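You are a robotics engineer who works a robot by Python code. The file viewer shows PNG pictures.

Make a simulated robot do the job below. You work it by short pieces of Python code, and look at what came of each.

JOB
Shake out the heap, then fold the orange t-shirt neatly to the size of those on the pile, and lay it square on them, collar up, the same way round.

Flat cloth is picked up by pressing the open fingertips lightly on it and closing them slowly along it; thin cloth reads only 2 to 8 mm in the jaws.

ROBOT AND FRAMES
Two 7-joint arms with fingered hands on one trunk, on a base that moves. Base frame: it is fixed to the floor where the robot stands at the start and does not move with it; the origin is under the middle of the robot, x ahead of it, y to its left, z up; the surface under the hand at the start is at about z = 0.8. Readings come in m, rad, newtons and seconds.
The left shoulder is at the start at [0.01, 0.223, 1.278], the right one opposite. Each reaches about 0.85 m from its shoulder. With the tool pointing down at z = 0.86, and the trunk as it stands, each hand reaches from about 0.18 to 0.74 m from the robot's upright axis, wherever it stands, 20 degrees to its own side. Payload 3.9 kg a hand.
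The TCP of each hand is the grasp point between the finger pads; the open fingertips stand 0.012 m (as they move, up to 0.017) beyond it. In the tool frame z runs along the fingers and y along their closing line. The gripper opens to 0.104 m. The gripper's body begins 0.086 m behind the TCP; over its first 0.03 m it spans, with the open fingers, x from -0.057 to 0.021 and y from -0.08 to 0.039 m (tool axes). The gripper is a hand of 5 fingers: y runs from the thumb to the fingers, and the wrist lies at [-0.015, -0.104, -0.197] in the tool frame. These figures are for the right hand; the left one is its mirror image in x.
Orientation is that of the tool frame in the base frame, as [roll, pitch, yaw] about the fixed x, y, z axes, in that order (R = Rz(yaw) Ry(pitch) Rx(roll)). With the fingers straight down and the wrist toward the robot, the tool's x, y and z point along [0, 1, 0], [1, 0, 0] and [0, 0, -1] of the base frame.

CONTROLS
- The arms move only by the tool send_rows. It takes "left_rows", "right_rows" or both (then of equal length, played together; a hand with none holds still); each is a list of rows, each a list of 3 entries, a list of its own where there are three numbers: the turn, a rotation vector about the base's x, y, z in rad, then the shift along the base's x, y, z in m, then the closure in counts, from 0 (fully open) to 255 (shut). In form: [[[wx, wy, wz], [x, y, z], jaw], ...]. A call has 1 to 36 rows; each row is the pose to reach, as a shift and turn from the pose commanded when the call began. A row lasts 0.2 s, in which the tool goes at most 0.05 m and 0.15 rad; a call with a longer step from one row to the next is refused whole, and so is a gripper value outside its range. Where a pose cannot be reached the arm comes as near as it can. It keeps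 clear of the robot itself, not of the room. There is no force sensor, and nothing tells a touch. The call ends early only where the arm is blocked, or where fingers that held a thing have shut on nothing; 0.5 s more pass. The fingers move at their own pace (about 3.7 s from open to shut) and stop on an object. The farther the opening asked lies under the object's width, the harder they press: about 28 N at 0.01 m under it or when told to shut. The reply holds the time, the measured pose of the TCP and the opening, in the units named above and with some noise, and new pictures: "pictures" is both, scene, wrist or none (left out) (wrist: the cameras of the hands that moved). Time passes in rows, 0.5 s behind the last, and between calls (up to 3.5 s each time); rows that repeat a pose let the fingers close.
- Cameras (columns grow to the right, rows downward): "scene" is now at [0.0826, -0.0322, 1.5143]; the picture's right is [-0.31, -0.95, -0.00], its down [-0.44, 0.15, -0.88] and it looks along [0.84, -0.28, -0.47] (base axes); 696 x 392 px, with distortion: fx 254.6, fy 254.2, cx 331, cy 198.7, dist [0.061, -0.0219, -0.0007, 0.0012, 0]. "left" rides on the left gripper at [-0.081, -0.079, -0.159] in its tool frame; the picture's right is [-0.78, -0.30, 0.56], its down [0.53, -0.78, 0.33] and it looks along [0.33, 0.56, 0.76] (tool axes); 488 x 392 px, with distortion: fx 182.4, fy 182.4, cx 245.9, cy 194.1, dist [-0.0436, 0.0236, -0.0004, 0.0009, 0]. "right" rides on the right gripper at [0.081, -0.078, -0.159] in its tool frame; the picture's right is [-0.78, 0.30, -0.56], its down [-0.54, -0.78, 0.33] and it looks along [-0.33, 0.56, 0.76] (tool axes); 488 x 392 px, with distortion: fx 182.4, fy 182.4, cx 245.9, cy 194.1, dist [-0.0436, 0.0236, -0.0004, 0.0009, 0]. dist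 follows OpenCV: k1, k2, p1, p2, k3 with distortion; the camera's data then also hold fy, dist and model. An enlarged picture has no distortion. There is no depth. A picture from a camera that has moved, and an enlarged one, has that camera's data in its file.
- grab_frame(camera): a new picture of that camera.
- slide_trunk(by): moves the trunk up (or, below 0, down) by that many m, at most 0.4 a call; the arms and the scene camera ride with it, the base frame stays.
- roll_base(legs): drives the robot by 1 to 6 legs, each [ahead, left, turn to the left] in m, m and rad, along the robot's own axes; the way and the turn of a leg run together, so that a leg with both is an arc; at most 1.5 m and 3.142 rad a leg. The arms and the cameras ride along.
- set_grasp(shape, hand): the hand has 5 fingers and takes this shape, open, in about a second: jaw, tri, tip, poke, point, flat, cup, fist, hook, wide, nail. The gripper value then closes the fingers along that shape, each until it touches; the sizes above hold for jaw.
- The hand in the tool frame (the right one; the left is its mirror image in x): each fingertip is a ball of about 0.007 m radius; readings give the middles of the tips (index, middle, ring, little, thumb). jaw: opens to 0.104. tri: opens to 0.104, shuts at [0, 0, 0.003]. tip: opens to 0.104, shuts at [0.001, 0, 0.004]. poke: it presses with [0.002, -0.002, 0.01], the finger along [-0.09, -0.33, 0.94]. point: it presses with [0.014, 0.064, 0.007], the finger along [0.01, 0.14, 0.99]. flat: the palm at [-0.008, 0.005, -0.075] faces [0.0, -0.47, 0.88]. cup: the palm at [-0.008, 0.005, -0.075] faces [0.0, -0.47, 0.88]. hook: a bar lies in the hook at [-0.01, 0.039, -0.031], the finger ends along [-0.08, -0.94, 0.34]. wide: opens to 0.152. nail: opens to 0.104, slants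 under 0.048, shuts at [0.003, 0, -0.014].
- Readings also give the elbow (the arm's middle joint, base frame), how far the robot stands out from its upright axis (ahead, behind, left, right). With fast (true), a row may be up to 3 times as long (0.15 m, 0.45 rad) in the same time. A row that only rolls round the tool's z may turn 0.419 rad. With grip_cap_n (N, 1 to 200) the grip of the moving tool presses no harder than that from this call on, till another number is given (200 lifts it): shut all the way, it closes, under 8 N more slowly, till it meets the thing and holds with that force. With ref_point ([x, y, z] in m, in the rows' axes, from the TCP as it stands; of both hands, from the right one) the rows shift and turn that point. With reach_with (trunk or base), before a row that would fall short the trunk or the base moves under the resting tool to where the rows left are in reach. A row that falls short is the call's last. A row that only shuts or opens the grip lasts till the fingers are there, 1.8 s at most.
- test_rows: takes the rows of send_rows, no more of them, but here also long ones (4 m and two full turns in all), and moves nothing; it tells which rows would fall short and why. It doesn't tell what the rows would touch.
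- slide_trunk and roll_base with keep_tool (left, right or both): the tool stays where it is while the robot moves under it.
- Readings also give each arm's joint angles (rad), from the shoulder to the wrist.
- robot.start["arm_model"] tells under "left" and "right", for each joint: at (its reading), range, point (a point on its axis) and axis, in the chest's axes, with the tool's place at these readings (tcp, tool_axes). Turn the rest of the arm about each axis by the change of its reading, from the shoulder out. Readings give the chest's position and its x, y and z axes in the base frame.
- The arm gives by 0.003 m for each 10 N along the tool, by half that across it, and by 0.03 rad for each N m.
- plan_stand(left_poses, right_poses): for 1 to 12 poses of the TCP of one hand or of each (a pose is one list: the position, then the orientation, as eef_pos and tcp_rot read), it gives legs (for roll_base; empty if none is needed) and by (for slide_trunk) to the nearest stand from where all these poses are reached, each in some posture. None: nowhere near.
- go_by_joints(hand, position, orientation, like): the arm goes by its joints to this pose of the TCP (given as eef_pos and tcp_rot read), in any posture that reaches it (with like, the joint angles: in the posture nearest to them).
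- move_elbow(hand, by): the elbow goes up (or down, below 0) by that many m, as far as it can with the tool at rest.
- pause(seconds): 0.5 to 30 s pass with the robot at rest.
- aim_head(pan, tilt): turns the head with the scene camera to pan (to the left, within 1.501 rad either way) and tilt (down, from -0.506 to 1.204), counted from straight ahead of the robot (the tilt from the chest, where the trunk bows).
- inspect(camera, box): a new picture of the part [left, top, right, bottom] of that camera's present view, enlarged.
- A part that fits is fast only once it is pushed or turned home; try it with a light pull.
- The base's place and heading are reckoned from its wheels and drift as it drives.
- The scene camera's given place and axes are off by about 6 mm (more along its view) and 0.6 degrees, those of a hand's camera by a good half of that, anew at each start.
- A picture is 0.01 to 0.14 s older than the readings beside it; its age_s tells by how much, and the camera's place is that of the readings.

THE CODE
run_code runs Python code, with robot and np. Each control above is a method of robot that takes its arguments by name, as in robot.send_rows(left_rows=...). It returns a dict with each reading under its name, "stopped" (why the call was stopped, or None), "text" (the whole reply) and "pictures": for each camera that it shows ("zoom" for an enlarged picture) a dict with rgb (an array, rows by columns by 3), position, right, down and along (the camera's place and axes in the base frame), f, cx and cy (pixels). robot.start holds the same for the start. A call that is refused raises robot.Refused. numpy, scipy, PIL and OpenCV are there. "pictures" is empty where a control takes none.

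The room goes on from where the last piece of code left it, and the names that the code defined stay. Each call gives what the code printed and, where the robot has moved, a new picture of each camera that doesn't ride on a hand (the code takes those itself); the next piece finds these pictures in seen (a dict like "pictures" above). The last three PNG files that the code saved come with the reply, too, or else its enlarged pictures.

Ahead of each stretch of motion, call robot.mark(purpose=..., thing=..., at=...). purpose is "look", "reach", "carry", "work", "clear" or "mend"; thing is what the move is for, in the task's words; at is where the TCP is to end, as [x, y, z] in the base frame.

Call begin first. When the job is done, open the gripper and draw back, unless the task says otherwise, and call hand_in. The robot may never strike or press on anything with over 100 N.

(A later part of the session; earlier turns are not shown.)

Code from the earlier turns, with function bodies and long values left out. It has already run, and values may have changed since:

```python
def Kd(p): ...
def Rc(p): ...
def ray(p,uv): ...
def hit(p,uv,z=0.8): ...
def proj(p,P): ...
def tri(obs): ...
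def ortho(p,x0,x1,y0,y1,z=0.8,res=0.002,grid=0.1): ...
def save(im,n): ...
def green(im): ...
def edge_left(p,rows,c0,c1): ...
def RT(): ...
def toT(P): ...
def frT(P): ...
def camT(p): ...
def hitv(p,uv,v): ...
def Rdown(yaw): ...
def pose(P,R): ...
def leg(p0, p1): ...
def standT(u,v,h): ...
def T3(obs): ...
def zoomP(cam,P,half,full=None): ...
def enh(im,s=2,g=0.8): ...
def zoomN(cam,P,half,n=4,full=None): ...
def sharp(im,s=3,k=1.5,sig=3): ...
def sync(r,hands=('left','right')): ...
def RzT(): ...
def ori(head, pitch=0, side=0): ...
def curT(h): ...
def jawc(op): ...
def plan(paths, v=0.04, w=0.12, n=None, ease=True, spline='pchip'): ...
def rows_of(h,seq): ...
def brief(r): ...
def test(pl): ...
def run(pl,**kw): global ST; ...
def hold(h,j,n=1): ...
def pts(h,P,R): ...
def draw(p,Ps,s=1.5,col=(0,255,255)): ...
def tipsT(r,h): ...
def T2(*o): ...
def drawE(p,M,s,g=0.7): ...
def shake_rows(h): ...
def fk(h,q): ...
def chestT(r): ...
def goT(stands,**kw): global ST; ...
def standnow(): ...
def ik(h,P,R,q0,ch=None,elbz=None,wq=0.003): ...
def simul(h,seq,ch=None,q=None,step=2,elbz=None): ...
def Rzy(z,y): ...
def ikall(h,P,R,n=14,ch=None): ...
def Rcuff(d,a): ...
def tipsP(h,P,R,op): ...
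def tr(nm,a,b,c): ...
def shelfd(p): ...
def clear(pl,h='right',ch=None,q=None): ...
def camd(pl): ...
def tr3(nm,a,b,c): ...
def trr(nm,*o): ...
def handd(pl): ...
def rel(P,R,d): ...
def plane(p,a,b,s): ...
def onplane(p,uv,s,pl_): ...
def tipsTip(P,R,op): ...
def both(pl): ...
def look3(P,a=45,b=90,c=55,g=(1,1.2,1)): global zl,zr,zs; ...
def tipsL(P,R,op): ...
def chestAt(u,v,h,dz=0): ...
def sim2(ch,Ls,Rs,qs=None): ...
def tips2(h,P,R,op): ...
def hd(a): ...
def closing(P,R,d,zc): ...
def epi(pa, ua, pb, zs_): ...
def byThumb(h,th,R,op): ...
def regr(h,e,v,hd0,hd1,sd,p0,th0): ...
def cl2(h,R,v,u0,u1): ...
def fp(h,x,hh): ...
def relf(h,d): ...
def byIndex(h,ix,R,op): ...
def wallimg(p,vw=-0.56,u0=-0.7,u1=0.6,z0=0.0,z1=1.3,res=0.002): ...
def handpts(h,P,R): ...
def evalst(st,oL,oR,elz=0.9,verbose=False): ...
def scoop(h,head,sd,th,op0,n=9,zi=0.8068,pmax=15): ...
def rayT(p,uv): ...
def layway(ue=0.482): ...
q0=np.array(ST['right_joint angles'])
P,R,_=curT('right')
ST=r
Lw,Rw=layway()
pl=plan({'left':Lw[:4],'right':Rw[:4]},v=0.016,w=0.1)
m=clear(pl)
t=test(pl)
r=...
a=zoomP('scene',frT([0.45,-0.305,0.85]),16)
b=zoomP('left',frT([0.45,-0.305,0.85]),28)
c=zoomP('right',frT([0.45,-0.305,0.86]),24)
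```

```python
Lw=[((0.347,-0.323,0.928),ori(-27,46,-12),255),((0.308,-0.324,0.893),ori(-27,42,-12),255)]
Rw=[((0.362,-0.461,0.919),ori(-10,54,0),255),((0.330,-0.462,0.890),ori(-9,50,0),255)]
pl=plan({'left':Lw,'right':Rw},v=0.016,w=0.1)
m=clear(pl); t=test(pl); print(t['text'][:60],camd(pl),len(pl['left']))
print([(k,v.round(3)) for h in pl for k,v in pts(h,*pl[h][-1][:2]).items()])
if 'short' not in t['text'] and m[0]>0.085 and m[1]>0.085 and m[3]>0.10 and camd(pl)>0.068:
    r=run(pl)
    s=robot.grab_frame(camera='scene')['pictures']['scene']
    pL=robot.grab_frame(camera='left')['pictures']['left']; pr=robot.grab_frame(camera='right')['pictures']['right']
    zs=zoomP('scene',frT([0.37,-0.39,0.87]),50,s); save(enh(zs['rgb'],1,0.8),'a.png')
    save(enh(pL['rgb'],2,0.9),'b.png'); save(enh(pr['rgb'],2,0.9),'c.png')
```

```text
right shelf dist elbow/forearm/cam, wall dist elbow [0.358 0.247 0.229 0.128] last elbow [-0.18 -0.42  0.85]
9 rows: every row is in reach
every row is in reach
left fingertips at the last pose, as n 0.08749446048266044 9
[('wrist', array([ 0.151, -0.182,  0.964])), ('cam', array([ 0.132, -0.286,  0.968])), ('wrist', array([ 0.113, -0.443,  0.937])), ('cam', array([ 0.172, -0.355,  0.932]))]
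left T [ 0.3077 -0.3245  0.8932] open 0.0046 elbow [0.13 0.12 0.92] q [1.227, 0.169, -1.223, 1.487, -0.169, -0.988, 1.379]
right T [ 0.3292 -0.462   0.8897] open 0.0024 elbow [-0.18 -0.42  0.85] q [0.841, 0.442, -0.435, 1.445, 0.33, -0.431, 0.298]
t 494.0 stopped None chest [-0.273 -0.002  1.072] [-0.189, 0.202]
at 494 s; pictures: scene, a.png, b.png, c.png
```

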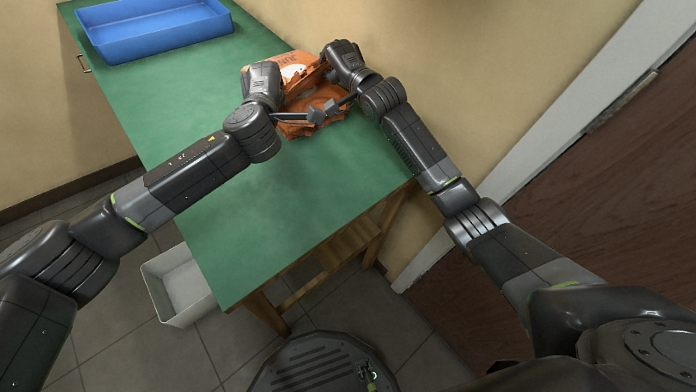

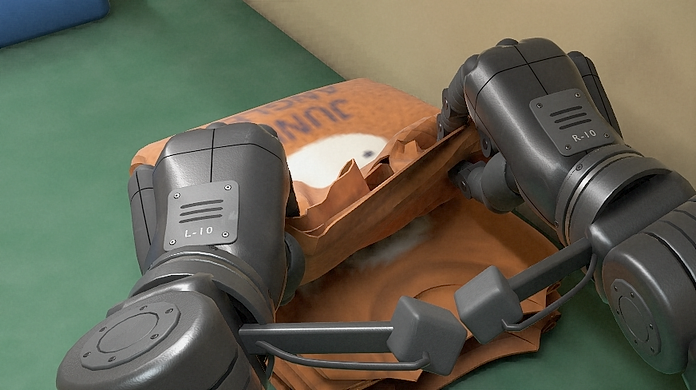

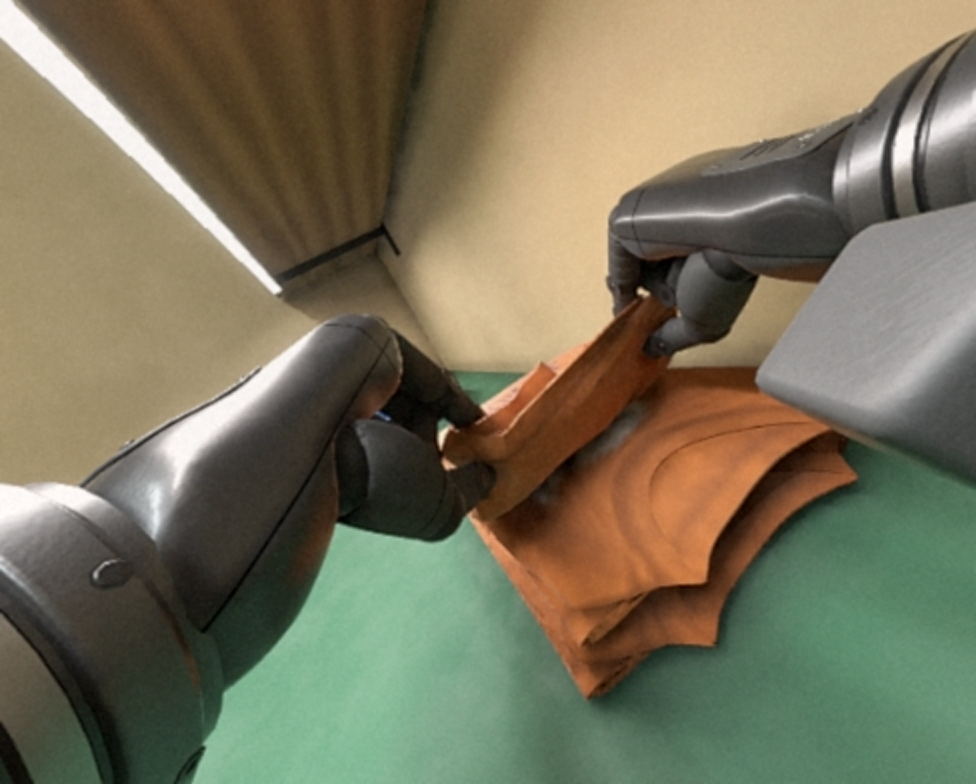

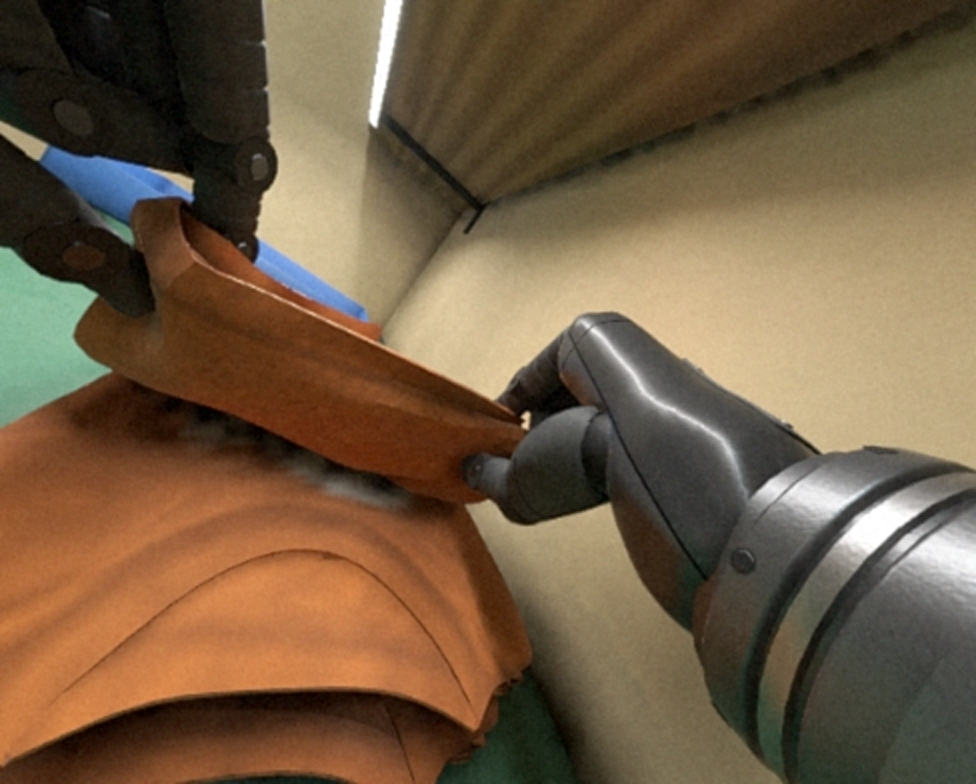

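```python
save(ortho(camT(zs),0.2,0.55,-0.56,-0.22,0.858,0.0005,0.05),'a.png')
for zz_ in (0.85,0.86,0.87): print(zz_,toT(hit(zs,(133,157),zz_)),toT(hit(zs,(362,77),zz_)),toT(hit(zs,(250,110),zz_)))
a=zoomP('scene',frT([0.34,-0.40,0.89]),24); save(enh(a['rgb'],1,0.7),'b.png')
```

```text
0.85 [[ 0.516 -0.307  0.85 ]] [[ 0.5173 -0.4973  0.85  ]] [[ 0.5237 -0.4039  0.85  ]]
0.86 [[ 0.4994 -0.3012  0.86  ]] [[ 0.5007 -0.4869  0.86  ]] [[ 0.5069 -0.3958  0.86  ]]
0.87 [[ 0.4828 -0.2954  0.87  ]] [[ 0.4841 -0.4765  0.87  ]] [[ 0.4901 -0.3876  0.87  ]]
at 494 s; pictures: a.png, b.png
```

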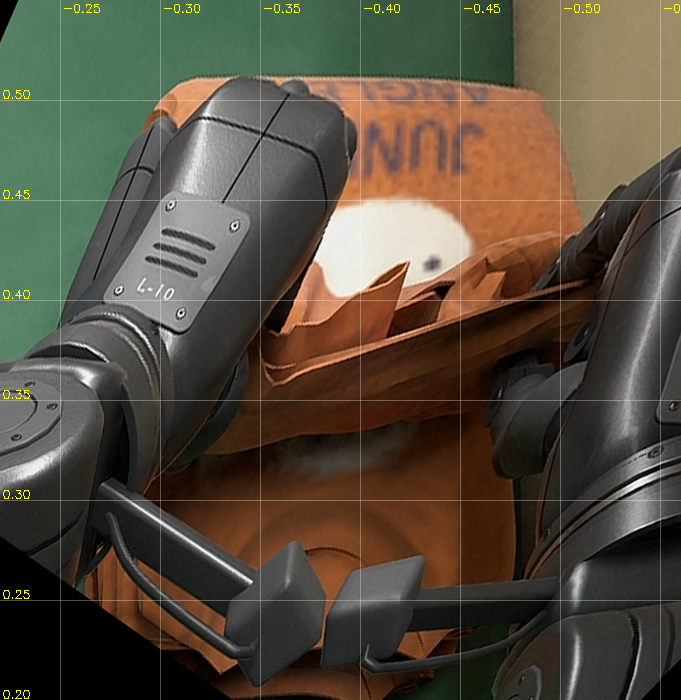

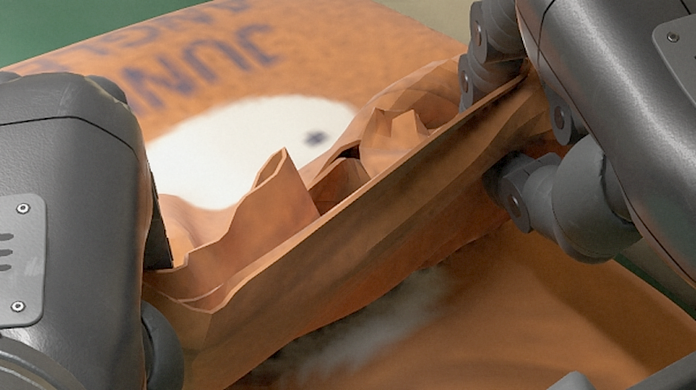

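```python
Lw=[((0.291,-0.324,0.877),ori(-26,38,-12),255),((0.279,-0.324,0.862),ori(-25,33,-12),255)]
Rw=[((0.313,-0.462,0.876),ori(-9,46,0),255),((0.301,-0.462,0.863),ori(-8,41,0),255)]
pl=plan({'left':Lw,'right':Rw},v=0.010,w=0.06)
m=clear(pl); t=test(pl); print(t['text'][:60],camd(pl),len(pl['left']))
if 'short' not in t['text'] and m[0]>0.085 and m[1]>0.085 and m[3]>0.10 and camd(pl)>0.068:
    r=run(pl); print(tipsT(r,'left')[[0,4]],tipsT(r,'right')[[0,4]])
    s=robot.grab_frame(camera='scene')['pictures']['scene']
    pL=robot.grab_frame(camera='left')['pictures']['left']; pr=robot.grab_frame(camera='right')['pictures']['right']
    zs=zoomP('scene',frT([0.36,-0.39,0.86]),46,s); save(enh(zs['rgb'],1,0.8),'a.png')
    save(enh(pL['rgb'],2,0.9),'b.png'); save(enh(pr['rgb'],2,0.9),'c.png')
```

```text
right shelf dist elbow/forearm/cam, wall dist elbow [0.418 0.277 0.269 0.108] last elbow [-0.2  -0.44  0.86]
6 rows: every row is in reach
every row is in reach
left fingertips at the last pose, as n 0.0775225660197087 6
left T [ 0.2782 -0.3248  0.8623] open 0.0045 elbow [0.12 0.11 0.91] q [1.204, 0.126, -1.215, 1.506, -0.045, -1.124, 1.328]
right T [ 0.3002 -0.4626  0.8638] open 0.002 elbow [-0.2  -0.44  0.85] q [0.826, 0.529, -0.476, 1.527, 0.435, -0.583, 0.297]
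t 495.8 stopped None chest [-0.273 -0.002  1.072] [-0.189, 0.202]
[[ 0.2844 -0.3304  0.8637]
 [ 0.2779 -0.3172  0.8577]] [[ 0.3101 -0.4627  0.8673]
 [ 0.2944 -0.4613  0.8562]]
at 496 s; pictures: scene, a.png, b.png, c.png
```

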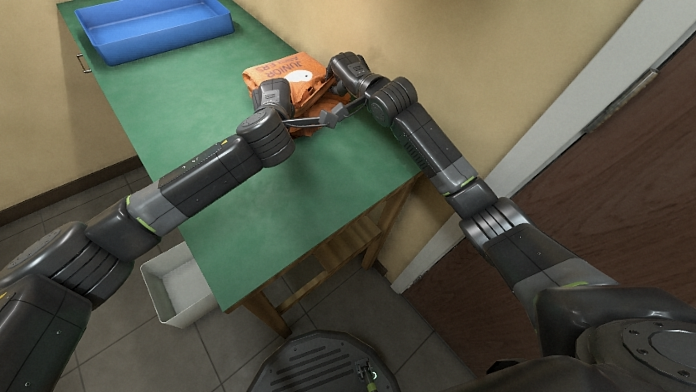

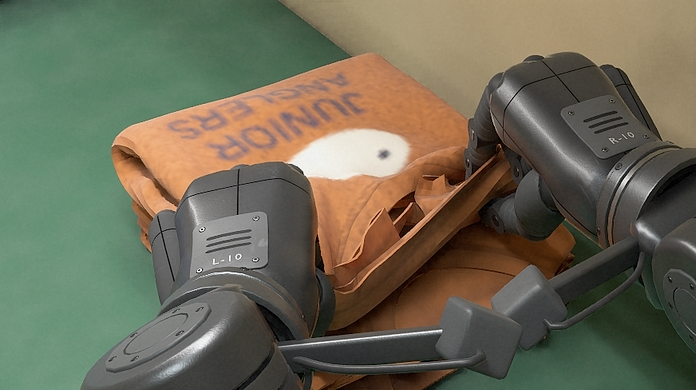

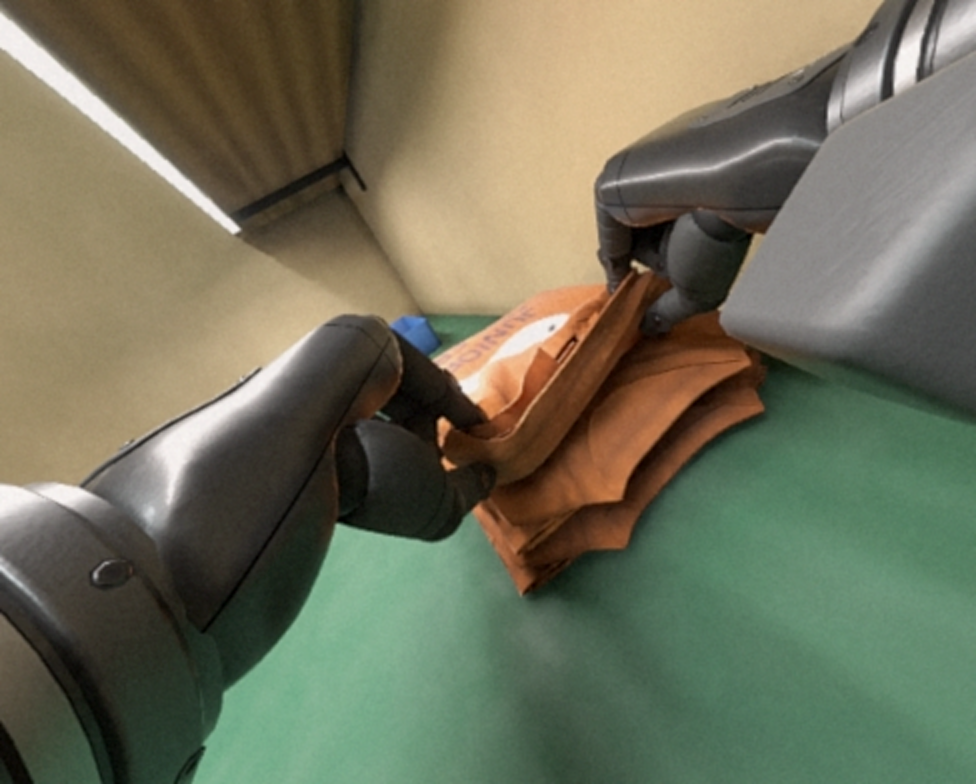

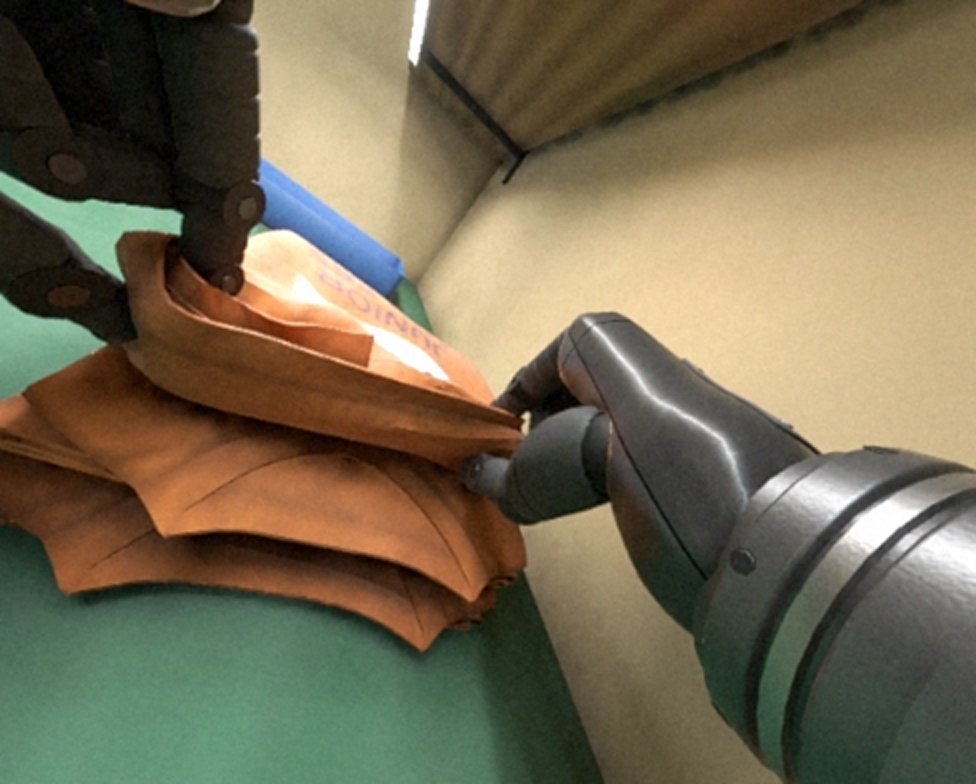

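```python
save(ortho(camT(zs),0.2,0.55,-0.56,-0.22,0.862,0.0005,0.05),'a.png')
a=zoomP('scene',frT([0.45,-0.305,0.845]),16); save(enh(a['rgb'],1,0.6),'b.png')
print('eye',T2((zs,(385,154),1),(pL,(551,329),2)))
print('far-left top corner',T2((zs,(125,130),1),(pr,(280,231),2)))
print('far-right',T2((zs,(372,54),1),(pL,(545,288),2)))
print('pile collar tips',T2((pL,(622,499),2),(pr,(163,535),2)),T2((pL,(749,362),2),(pr,(472,600),2)))
print('lower collar tips',T2((pL,(625,548),2),(pr,(68,594),2)),T2((pL,(763,410),2),(pr,(422,652),2)))
```

```text
eye (array([ 0.3847, -0.437 ,  0.8579]), array([0.0051, 0.0051]))
far-left top corner (array([ 0.4808, -0.306 ,  0.8672]), array([0.0002, 0.0002]))
far-right (array([ 0.4641, -0.4883,  0.8702]), array([0.0099, 0.0099]))
pile collar tips (array([ 0.2318, -0.3554,  0.8309]), array([0.0021, 0.0021])) (array([ 0.2185, -0.4378,  0.8525]), array([0.0017, 0.0017]))
lower collar tips (array([ 0.2325, -0.3451,  0.8043]), array([0.002, 0.002])) (array([ 0.2239, -0.445 ,  0.8159]), array([0.0022, 0.0022]))
at 499 s; pictures: a.png, b.png
```

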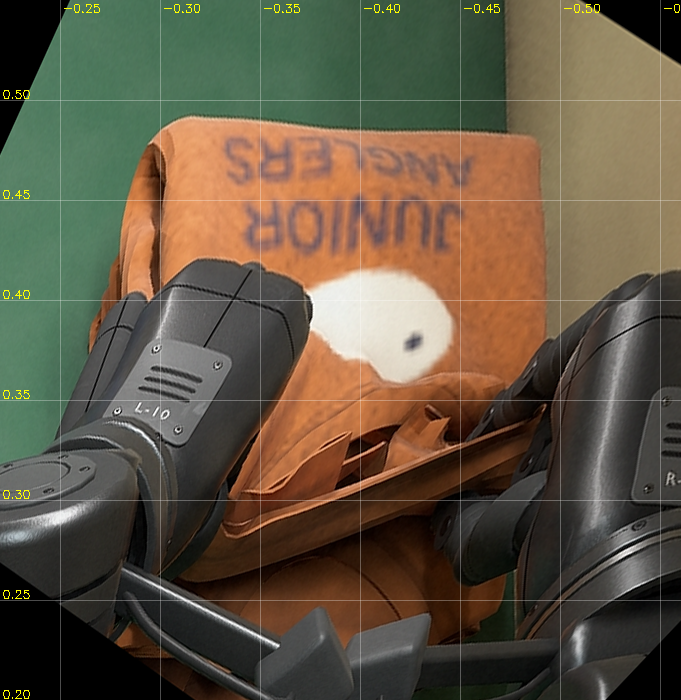

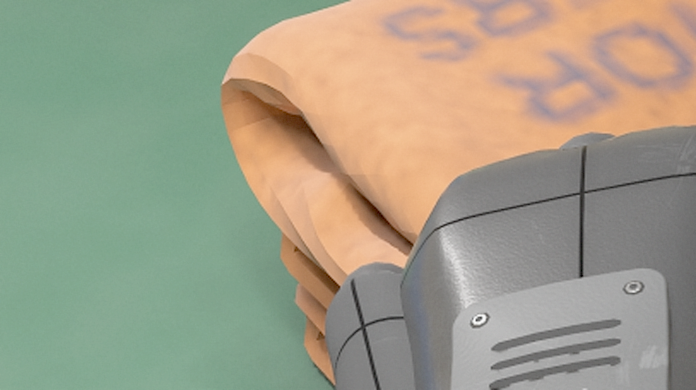

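```python
def outway(h,head,sd,p0,th):
    S=[(-0.004,0.856,p0-2,0.010),(-0.008,0.854,p0-4,0.016),(-0.013,0.852,p0-7,0.022),(-0.019,0.851,p0-10,0.027),(-0.030,0.851,p0-12,0.029),(-0.044,0.851,p0-13,0.029),(-0.058,0.851,p0-13,0.029),(-0.072,0.853,p0-13,0.029),(-0.084,0.858,p0-13,0.029),(-0.092,0.868,p0-13,0.029)]
    return [byThumb(h,(th[0]+du,th[1],z_),ori(head,p,sd),op) for du,z_,p,op in S]
pl={'left':outway('left',-24,-12,33,(0.277,-0.316)),'right':outway('right',-8,0,41,(0.294,-0.4605))}
for a,b in zip(pl['left'],pl['right']):
    o=max(0.008,0.104*(1-a[2]/255)); print(tips2('left',*a[:2],o).round(3).ravel(),tips2('right',*b[:2],o).round(3).ravel())
m=clear(pl); t=test(pl); print(t['text'][:60],camd(pl))
q0=np.array(ST['right_joint angles']); P,R,_=curT('right')
for ez in (0.85,0.82,0.80):
    q=q0.copy()
    for k in range(8): q,e,el=ik('right',P,R,q,None,ez)
    print(ez,el.round(3),q.round(2)); simul('right',pl['right'],q=q,step=5)
```

```text
[ 0.293 -0.325  0.868  0.272 -0.316  0.855] [ 0.31  -0.463  0.871  0.289 -0.46   0.855]
[ 0.294 -0.327  0.868  0.268 -0.316  0.854] [ 0.311 -0.464  0.872  0.285 -0.46   0.853]
[ 0.295 -0.33   0.867  0.263 -0.316  0.852] [ 0.312 -0.465  0.872  0.28  -0.46   0.851]
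[ 0.294 -0.332  0.867  0.257 -0.316  0.851] [ 0.311 -0.466  0.872  0.274 -0.46   0.85 ]
[ 0.285 -0.333  0.866  0.246 -0.316  0.851] [ 0.303 -0.466  0.871  0.263 -0.46   0.851]
[ 0.271 -0.333  0.865  0.232 -0.316  0.851] [ 0.289 -0.466  0.871  0.249 -0.46   0.851]
[ 0.257 -0.333  0.865  0.218 -0.316  0.851] [ 0.275 -0.466  0.871  0.235 -0.46   0.851]
[ 0.243 -0.333  0.867  0.204 -0.316  0.853] [ 0.261 -0.466  0.873  0.221 -0.46   0.853]
[ 0.231 -0.333  0.872  0.192 -0.316  0.858] [ 0.249 -0.466  0.878  0.209 -0.46   0.858]
[ 0.223 -0.333  0.882  0.184 -0.316  0.868] [ 0.241 -0.466  0.888  0.201 -0.46   0.868]
right shelf dist elbow/forearm/cam, wall dist elbow [0.394 0.215 0.234 0.068] last elbow [-0.24 -0.48  0.88]
10 rows: every row is in reach
every row is in reach
left fingertips at the last pose, as n 0.06410182357880279
0.85 [-0.195 -0.436  0.85 ] [ 0.82  0.51 -0.45  1.52  0.46 -0.59  0.24]
[ 0.298 -0.462  0.865] err 0.0000 elb [-0.19 -0.44  0.85] [ 0.83  0.52 -0.45  1.53  0.48 -0.64  0.24]
[ 0.268 -0.463  0.863] err 0.0000 elb [-0.2  -0.46  0.87] [ 0.89  0.59 -0.48  1.59  0.59 -0.89  0.25]
[ 0.22  -0.463  0.88 ] err 0.0000 elb [-0.24 -0.48  0.87] [ 0.8   0.7  -0.42  1.79  0.63 -0.96  0.31]
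0.82 [-0.177 -0.387  0.82 ] [ 0.75  0.32 -0.19  1.52  0.51 -0.69 -0.08]
[ 0.298 -0.462  0.865] err 0.0000 elb [-0.18 -0.39  0.82] [ 0.76  0.33 -0.19  1.53  0.5  -0.75 -0.06]
[ 0.268 -0.463  0.863] err 0.0000 elb [-0.17 -0.41  0.84] [ 0.8   0.38 -0.2   1.59  0.52 -1.02 -0.  ]
[ 0.22  -0.463  0.88 ] err 0.0000 elb [-0.21 -0.42  0.83] [ 0.71  0.45 -0.14  1.79  0.56 -1.12  0.04]
0.8 [-0.153 -0.334  0.807] [ 0.73  0.13  0.03  1.52  0.5  -0.79 -0.35]
[ 0.298 -0.462  0.865] err 0.0000 elb [-0.15 -0.34  0.81] [ 0.75  0.13  0.03  1.53  0.48 -0.85 -0.32]
[ 0.268 -0.463  0.863] err 0.0000 elb [-0.15 -0.35  0.82] [ 0.78  0.17  0.03  1.59  0.42 -1.12 -0.23]
[ 0.22  -0.463  0.88 ] err 0.0000 elb [-0.17 -0.36  0.81] [ 0.7   0.21  0.07  1.79  0.46 -1.25 -0.2 ]
at 499 s; pictures: scene
```

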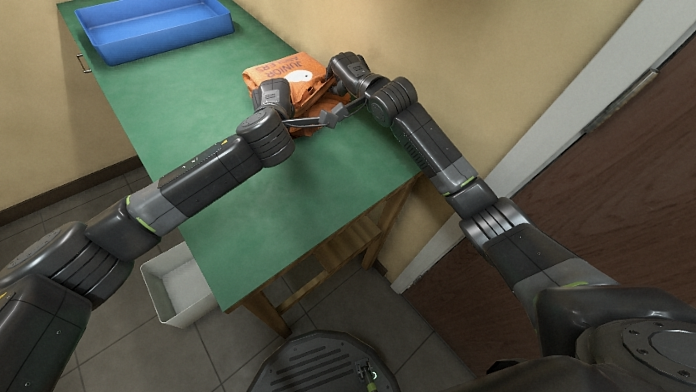

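```python
robot.mark(purpose='clear',thing='folded orange t-shirt on the pile',at=frT([0.22,-0.463,0.88]).tolist())
r=robot.move_elbow(hand='right',by=-0.033); ST=r; brief(r)
OW={'left':outway('left',-28,-13,33,(0.277,-0.316)),'right':outway('right',-7,0,41,(0.294,-0.4605))}
m=clear(OW); print(camd(OW))
pl={h:OW[h][:6] for h in OW}; t=test(pl); print(t['text'][:60])
if 'short' not in t['text'] and m[3]>0.11 and camd(OW)>0.068:
    r=run(pl)
    s=robot.grab_frame(camera='scene')['pictures']['scene']
    pL=robot.grab_frame(camera='left')['pictures']['left']; pr=robot.grab_frame(camera='right')['pictures']['right']
    zs=zoomP('scene',frT([0.35,-0.39,0.86]),42,s); save(enh(zs['rgb'],1,0.8),'a.png')
    save(enh(pL['rgb'],2,0.9),'b.png'); save(enh(pr['rgb'],2,0.9),'c.png')
```

```text
left T [ 0.2789 -0.3245  0.8622] open 0.0045 elbow [0.12 0.11 0.91] q [1.203, 0.126, -1.216, 1.504, -0.047, -1.121, 1.328]
right T [ 0.3005 -0.4621  0.8637] open 0.002 elbow [-0.18 -0.4   0.83] q [0.757, 0.368, -0.253, 1.524, 0.489, -0.665, 0.01]
t 499.6 stopped None chest [-0.273 -0.002  1.072] [-0.189, 0.202]
right shelf dist elbow/forearm/cam, wall dist elbow [0.414 0.215 0.235 0.113] last elbow [-0.22 -0.44  0.84]
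0.07435165981488838
6 rows: every row is in reach
every row is in reach
left fingertips at the last pose, as n
left T [ 0.2497 -0.3251  0.8601] open 0.0298 elbow [0.13 0.1  0.93] q [1.267, 0.115, -1.185, 1.51, 0.274, -1.203, 1.215]
right T [ 0.2677 -0.4635  0.8634] open 0.0321 elbow [-0.18 -0.42  0.85] q [0.822, 0.445, -0.284, 1.59, 0.559, -0.983, 0.052]
t 502.1 stopped None chest [-0.273 -0.002  1.073] [-0.189, 0.202]
at 502 s; pictures: scene, a.png, b.png, c.png
```

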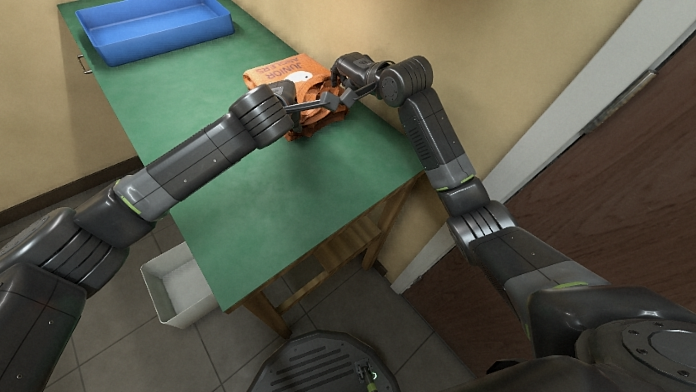

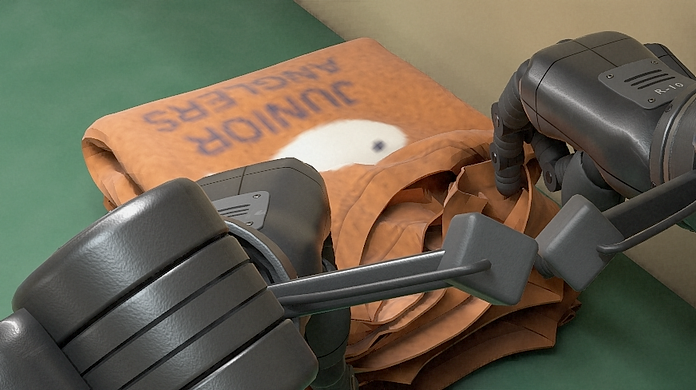

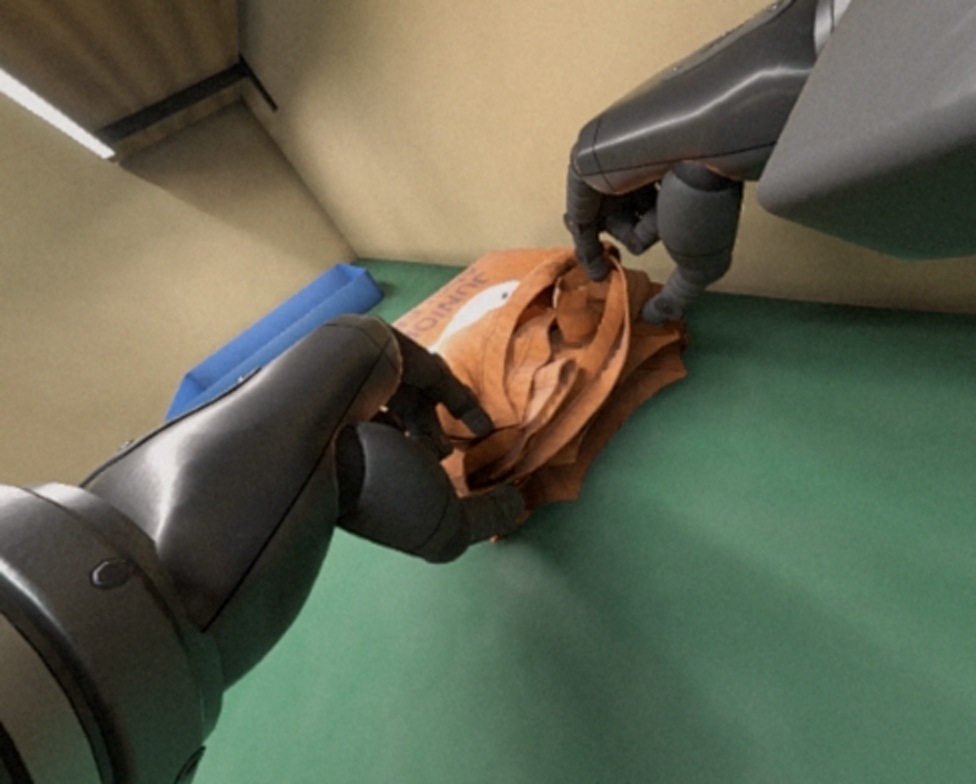

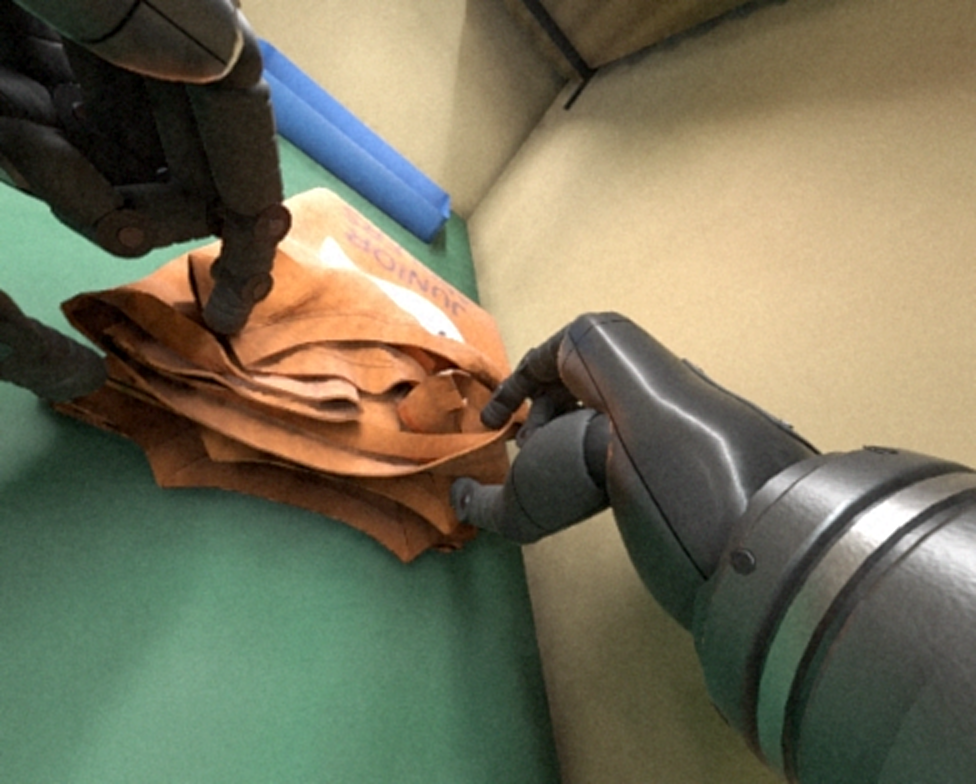

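```python
pl={h:OW[h][6:] for h in OW}
for h in pl:
    P,R,j=pl[h][-1]; pl[h].append((P+[0.0,0.004,0.018],R,j))
m=clear(pl); t=test(pl); print(t['text'][:60])
if 'short' not in t['text'] and m[3]>0.10:
    r=run(pl)
    s=robot.grab_frame(camera='scene')['pictures']['scene']
    zs=zoomP('scene',frT([0.34,-0.39,0.86]),42,s); save(enh(zs['rgb'],1,0.8),'a.png')
    zl=zoomP('left',frT([0.29,-0.40,0.86]),75); save(enh(zl['rgb'],1.6,0.8),'b.png')
    zr=zoomP('right',frT([0.29,-0.39,0.86]),85); save(enh(zr['rgb'],1.6,0.8),'c.png')
```

```text
right shelf dist elbow/forearm/cam, wall dist elbow [0.43  0.197 0.218 0.11 ] last elbow [-0.21 -0.44  0.85]
5 rows: every row is in reach
every row is in reach
left fingertips at the last pose, as n
left T [ 0.2023 -0.3207  0.8951] open 0.0299 elbow [0.13 0.09 0.94] q [1.293, 0.098, -1.18, 1.67, 0.279, -1.386, 1.262]
right T [ 0.22   -0.4591  0.8979] open 0.0327 elbow [-0.21 -0.44  0.84] q [0.763, 0.517, -0.211, 1.803, 0.593, -1.124, 0.106]
t 503.7 stopped None chest [-0.273 -0.002  1.073] [-0.189, 0.202]
at 504 s; pictures: scene, a.png, b.png, c.png
```

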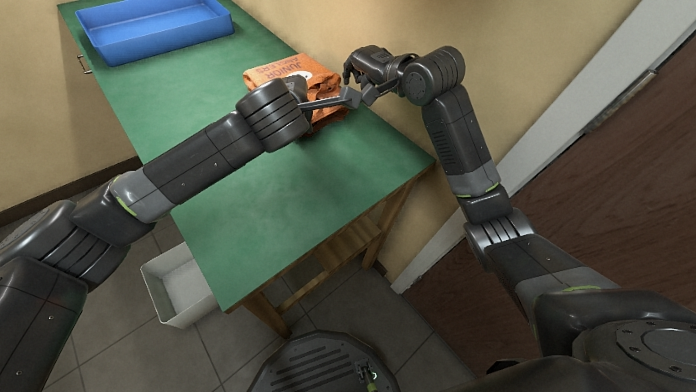

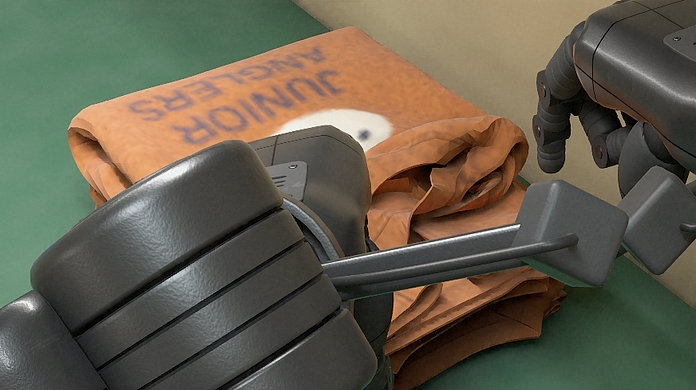

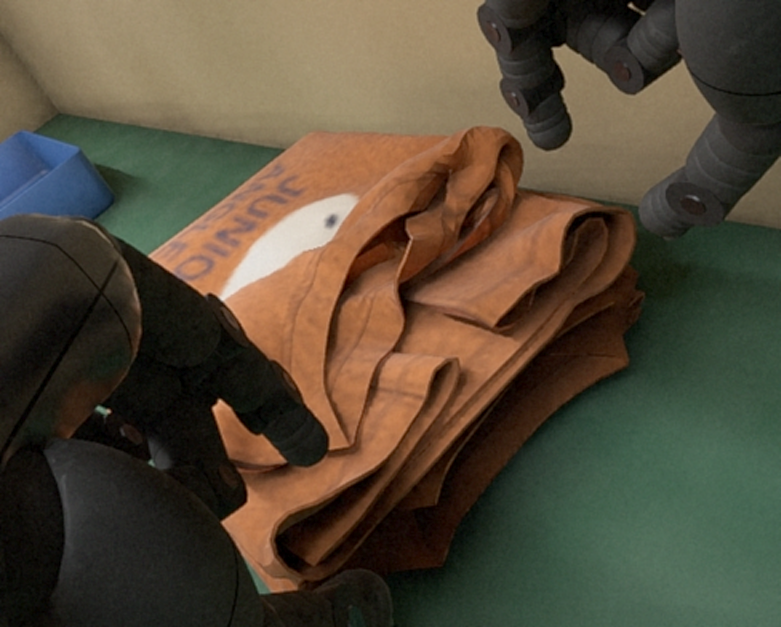

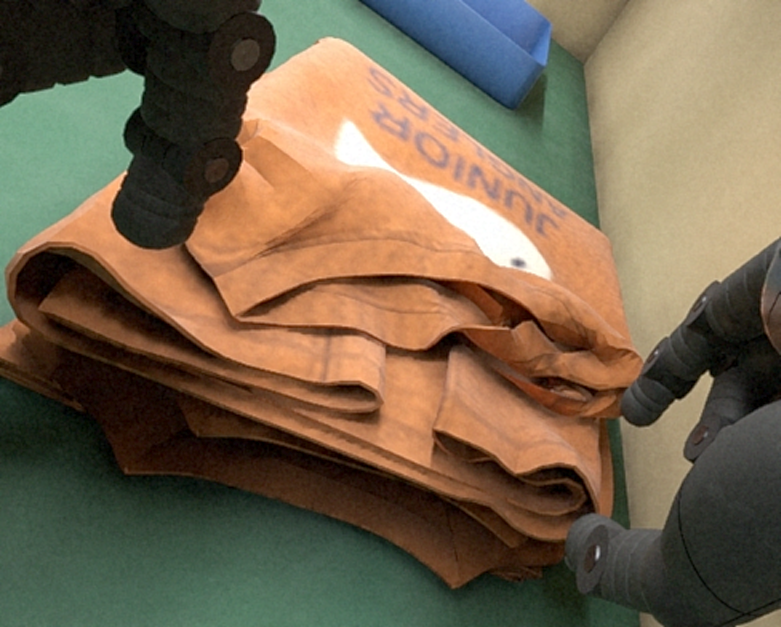

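```python
print('HPS L',T2((zl,(352,446),1.6),(zr,(235,318),1.6)))
print('L flap corner',T2((zl,(456,362),1.6),(zr,(378,400),1.6)))
print('R flap corner',T2((zl,(497,327),1.6),(zr,(434,432),1.6)))
print('back collar kink',T2((zl,(398,285),1.6),(zr,(455,329),1.6)))
print('back collar tip',T2((zl,(408,218),1.6),(zr,(510,328),1.6)))
print('R shoulder top',T2((zl,(495,128),1.6),(zr,(630,352),1.6)))
print('hem R corner',T2((zl,(630,215),1.6),(zr,(600,510),1.6)))
print('hem L corner',T2((zl,(275,545),1.6),(zr,(8,272),1.6)))
print('eye',T2((zl,(331,220),1.6),(zr,(518,262),1.6)))
a=zoomP('scene',frT([0.305,-0.455,0.875]),14); save(enh(a['rgb'],1,0.7),'a.png')
b=zoomP('left',frT([0.305,-0.455,0.875]),28); save(enh(b['rgb'],1.5,0.7),'b.png')
c=zoomP('right',frT([0.305,-0.455,0.875]),32); save(enh(c['rgb'],1.5,0.7),'c.png')
```

```text
HPS L (array([ 0.2577, -0.3487,  0.8542]), array([0.0001, 0.0001]))
L flap corner (array([ 0.244 , -0.3928,  0.8608]), array([0., 0.]))
R flap corner (array([ 0.2408, -0.4115,  0.8617]), array([0.0001, 0.0001]))
back collar kink (array([ 0.2874, -0.4085,  0.8692]), array([0.0012, 0.0012]))
back collar tip (array([ 0.2771, -0.4203,  0.8911]), array([0.0048, 0.0048]))
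R shoulder top (array([ 0.2479, -0.4455,  0.9175]), array([0.0006, 0.0006]))
hem R corner (array([ 0.2174, -0.4592,  0.8798]), array([0.0016, 0.0016]))
hem L corner (array([ 0.2369, -0.3056,  0.8607]), array([0.0041, 0.0041]))
eye (array([ 0.3648, -0.4313,  0.8682]), array([0.0017, 0.0017]))
at 504 s; pictures: a.png, b.png, c.png
```

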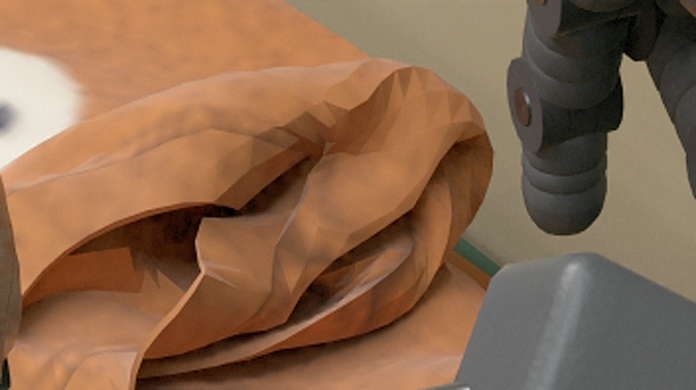

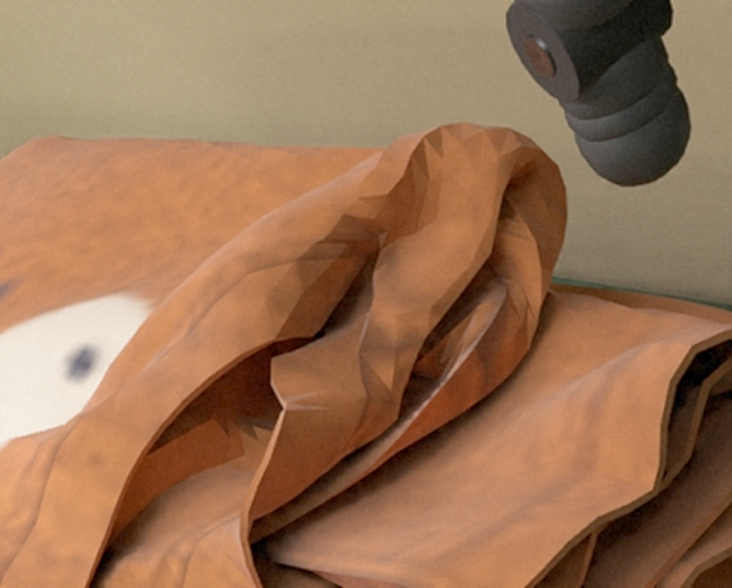

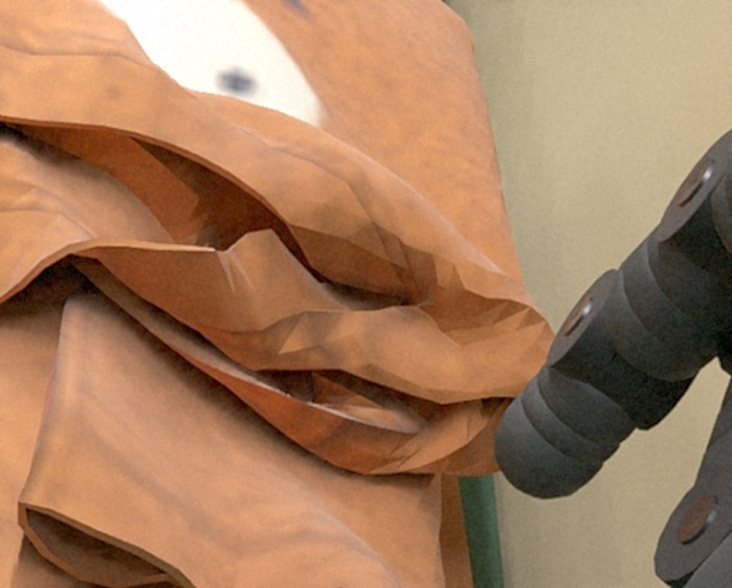

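```python
for nm,pa,pb,pc in (('kink',(202,272),(283,405),(217,250)),('tab',(203,218),(272,358),(270,230)),('dimple',(328,146),(382,238),(425,303)),('kink2',(140,355),(243,515),(70,252)),('front collar end',(232,205),(312,338),(292,225)),('sleeve edge',(412,235),(505,288),(425,425))):
    print(nm,T2((b,pb,1.5),(c,pc,1.5)),T2((a,pa,1),(c,pc,1.5))[0])
for p in (a,b,c): print(camT(p)['position'])
print('ridge top',T2((a,(410,68),1),(b,(470,125),1.5),(c,(520,300),1.5)))
print('side',T2((a,(492,170),1),(b,(565,205),1.5)))
print('hemflap/side junction',T2((b,(548,290),1.5),(c,(440,476),1.5)))
```

```text
kink (array([ 0.2937, -0.4263,  0.8771]), array([0.0015, 0.0015])) [ 0.3278 -0.4371  0.8548]
tab (array([ 0.3045, -0.4343,  0.8782]), array([0.0014, 0.0014])) [ 0.3392 -0.4458  0.8567]
dimple (array([ 0.303 , -0.4614,  0.882 ]), array([0.0015, 0.0015])) [ 0.3467 -0.4813  0.8553]
kink2 (array([ 0.2848, -0.4072,  0.8717]), array([0.0025, 0.0025])) [ 0.317  -0.4152  0.8497]
front collar end (array([ 0.2805, -0.428 ,  0.8927]), array([0., 0.])) [ 0.3287 -0.4446  0.8656]
sleeve edge (array([ 0.2864, -0.4678,  0.871 ]), array([0.0003, 0.0003])) [ 0.3352 -0.4936  0.8384]
[-0.1633 -0.0711  1.2604]
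[ 0.0642 -0.2976  1.0293]
[ 0.0863 -0.3605  1.0004]
ridge top (array([ 0.3106, -0.4797,  0.8869]), array([0.0076, 0.0094, 0.0025]))
side (array([ 0.3465, -0.529 ,  0.8342]), array([0.0048, 0.0048]))
hemflap/side junction (array([ 0.2885, -0.4774,  0.8629]), array([0.0006, 0.0006]))
at 504 s; pictures: none, as the robot has not moved
```

```python
Rt=ori(-8,14,0)
pl=plan({'right':[((0.245,-0.457,0.922),ori(-8,22,0),jawc(0.028)),((0.283,-0.456,0.922),Rt,jawc(0.028))],'left':[((0.195,-0.305,0.905),ori(-32,20,-13),jawc(0.029)),((0.19,-0.29,0.912),ori(-36,18,-13),jawc(0.029))]},v=0.02,w=0.08)
m=clear(pl); t=test(pl); print(t['text'][:60],camd(pl),min(shelfd(x) for h in pl for P,R,_ in pl[h] for x in handpts(h,P,R)))
if 'short' not in t['text'] and m[3]>0.10 and m[1]>0.085 and camd(pl)>0.068:
    robot.mark(purpose='reach',thing='right shoulder of the folded orange t-shirt',at=frT([0.29,-0.456,0.885]).tolist())
    r=run(pl)
    a2=zoomP('scene',frT([0.33,-0.42,0.87]),30); save(enh(a2['rgb'],1,0.7),'a.png')
    b2=zoomP('left',frT([0.30,-0.45,0.88]),32); save(enh(b2['rgb'],1.5,0.7),'b.png')
    c2=zoomP('right',frT([0.30,-0.45,0.88]),42); save(enh(c2['rgb'],1.5,0.7),'c.png')
```

```text
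right shelf dist elbow/forearm/cam, wall dist elbow [0.33  0.132 0.155 0.111] last elbow [-0.11 -0.43  0.91]
6 rows: every row is in reach
every row is in reach
left fingertips at the last pose, as n 0.07929337138179914 0.1756038647539517
left T [ 0.1896 -0.2901  0.9122] open 0.0291 elbow [0.14 0.13 0.94] q [1.304, 0.209, -1.122, 1.805, 0.45, -1.36, 1.138]
right T [ 0.2832 -0.4566  0.9217] open 0.0287 elbow [-0.12 -0.43  0.92] q [1.14, 0.382, -0.368, 1.407, 0.586, -1.347, 0.082]
t 505.7 stopped None chest [-0.273 -0.002  1.073] [-0.189, 0.202]
at 506 s; pictures: scene, a.png, b.png, c.png
```

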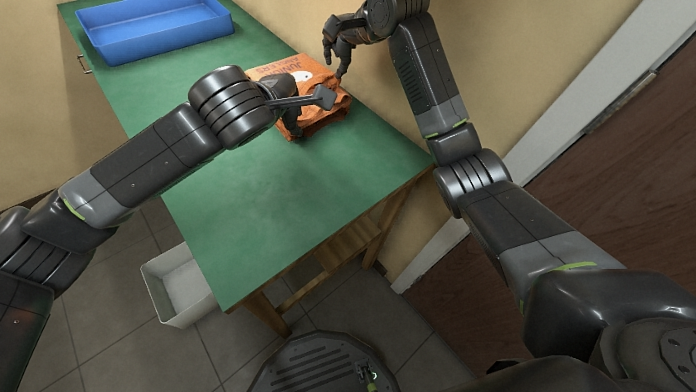

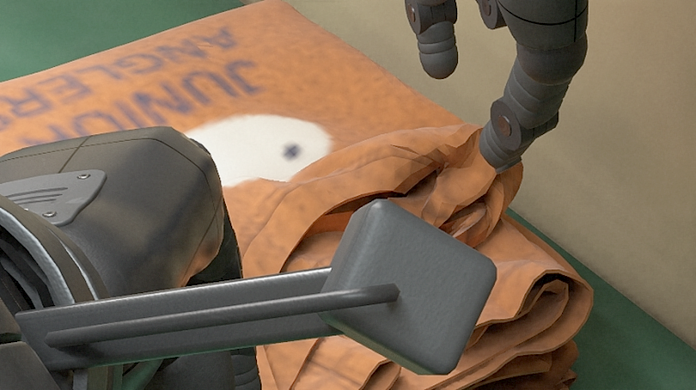

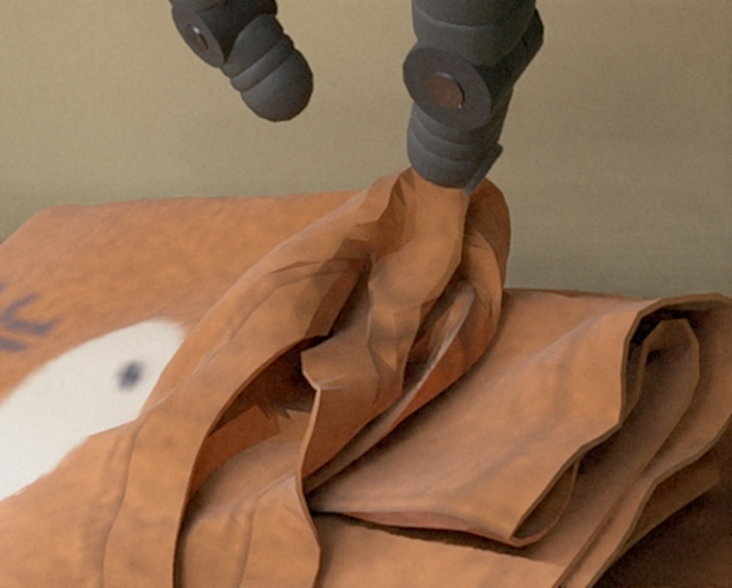

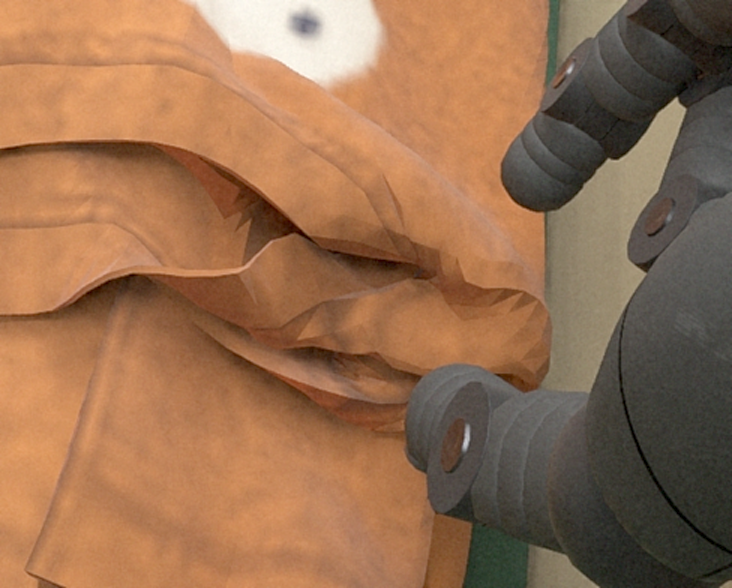

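```python
for nm,pb,pc,pc2 in (('kink',(318,389),(217,250),(243,270)),('tab',(302,352),(270,230),(297,234)),('dimple',(372,262),(425,303),(436,274)),('sleeve edge',(474,290),(425,425),None),('front collar end',(331,334),(318,278),(322,247)),('R flap corner',(512,540),(22,503),(28,582)),('eye',(130,374),(236,80),(303,24)),('bulge crest',(370,280),(398,308),(412,279))):
    o=[(b2,pb,1.5),(c,pc,1.5)]+([(c2,pc2,1.5)] if pc2 else [])
    print(nm,T2(*o), T2((b2,pb,1.5),(c2,pc2,1.5))[0] if pc2 else '')
print('ridge',T2((b2,(470,178),1.5),(c2,(535,300),1.5)))
print('thumb',T2((b2,(443,160),1.5),(c2,(448,408),1.5)),'index',T2((b2,(277,86),1.5),(c2,(541,172),1.5)),tipsT(ST,'right')[[4,0]])
pr=robot.grab_frame(camera='right')['pictures']['right']
save(enh(ortho(camT(c2),0.22,0.38,-0.53,-0.36,0.88,0.00025,0.02),1,0.8),'a.png')
```

```text
kink (array([ 0.2982, -0.428 ,  0.8744]), array([0.0016, 0.0016, 0.0001])) [ 0.2964 -0.4268  0.8775]
tab (array([ 0.3079, -0.4356,  0.8767]), array([0.0017, 0.0017, 0.0001])) [ 0.3055 -0.4339  0.8803]
dimple (array([ 0.3121, -0.4656,  0.8767]), array([0.0014, 0.0013, 0.0005])) [ 0.3097 -0.4636  0.8799]
sleeve edge (array([ 0.291 , -0.4703,  0.8682]), array([0.0003, 0.0003])) 
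front collar end (array([ 0.3101, -0.4455,  0.8725]), array([0.0022, 0.0024, 0.0028])) [ 0.3048 -0.4404  0.8792]
R flap corner (array([ 0.2451, -0.4125,  0.8592]), array([0.0003, 0.0006, 0.0005])) [ 0.2451 -0.4128  0.8595]
eye (array([ 0.3632, -0.4303,  0.8693]), array([0.0023, 0.0019, 0.0005])) [ 0.3582 -0.4276  0.8744]
bulge crest (array([ 0.3103, -0.4617,  0.8747]), array([0.0017, 0.0016, 0.0005])) [ 0.3074 -0.4592  0.8787]
ridge (array([ 0.3106, -0.4917,  0.8784]), array([0.0061, 0.0061]))
thumb (array([ 0.2631, -0.4476,  0.9155]), array([0.0007, 0.0007])) index (array([ 0.2979, -0.4499,  0.9308]), array([0.0003, 0.0003])) [[ 0.2623 -0.4542  0.9137]
 [ 0.3043 -0.4601  0.9228]]
at 506 s; pictures: a.png
```

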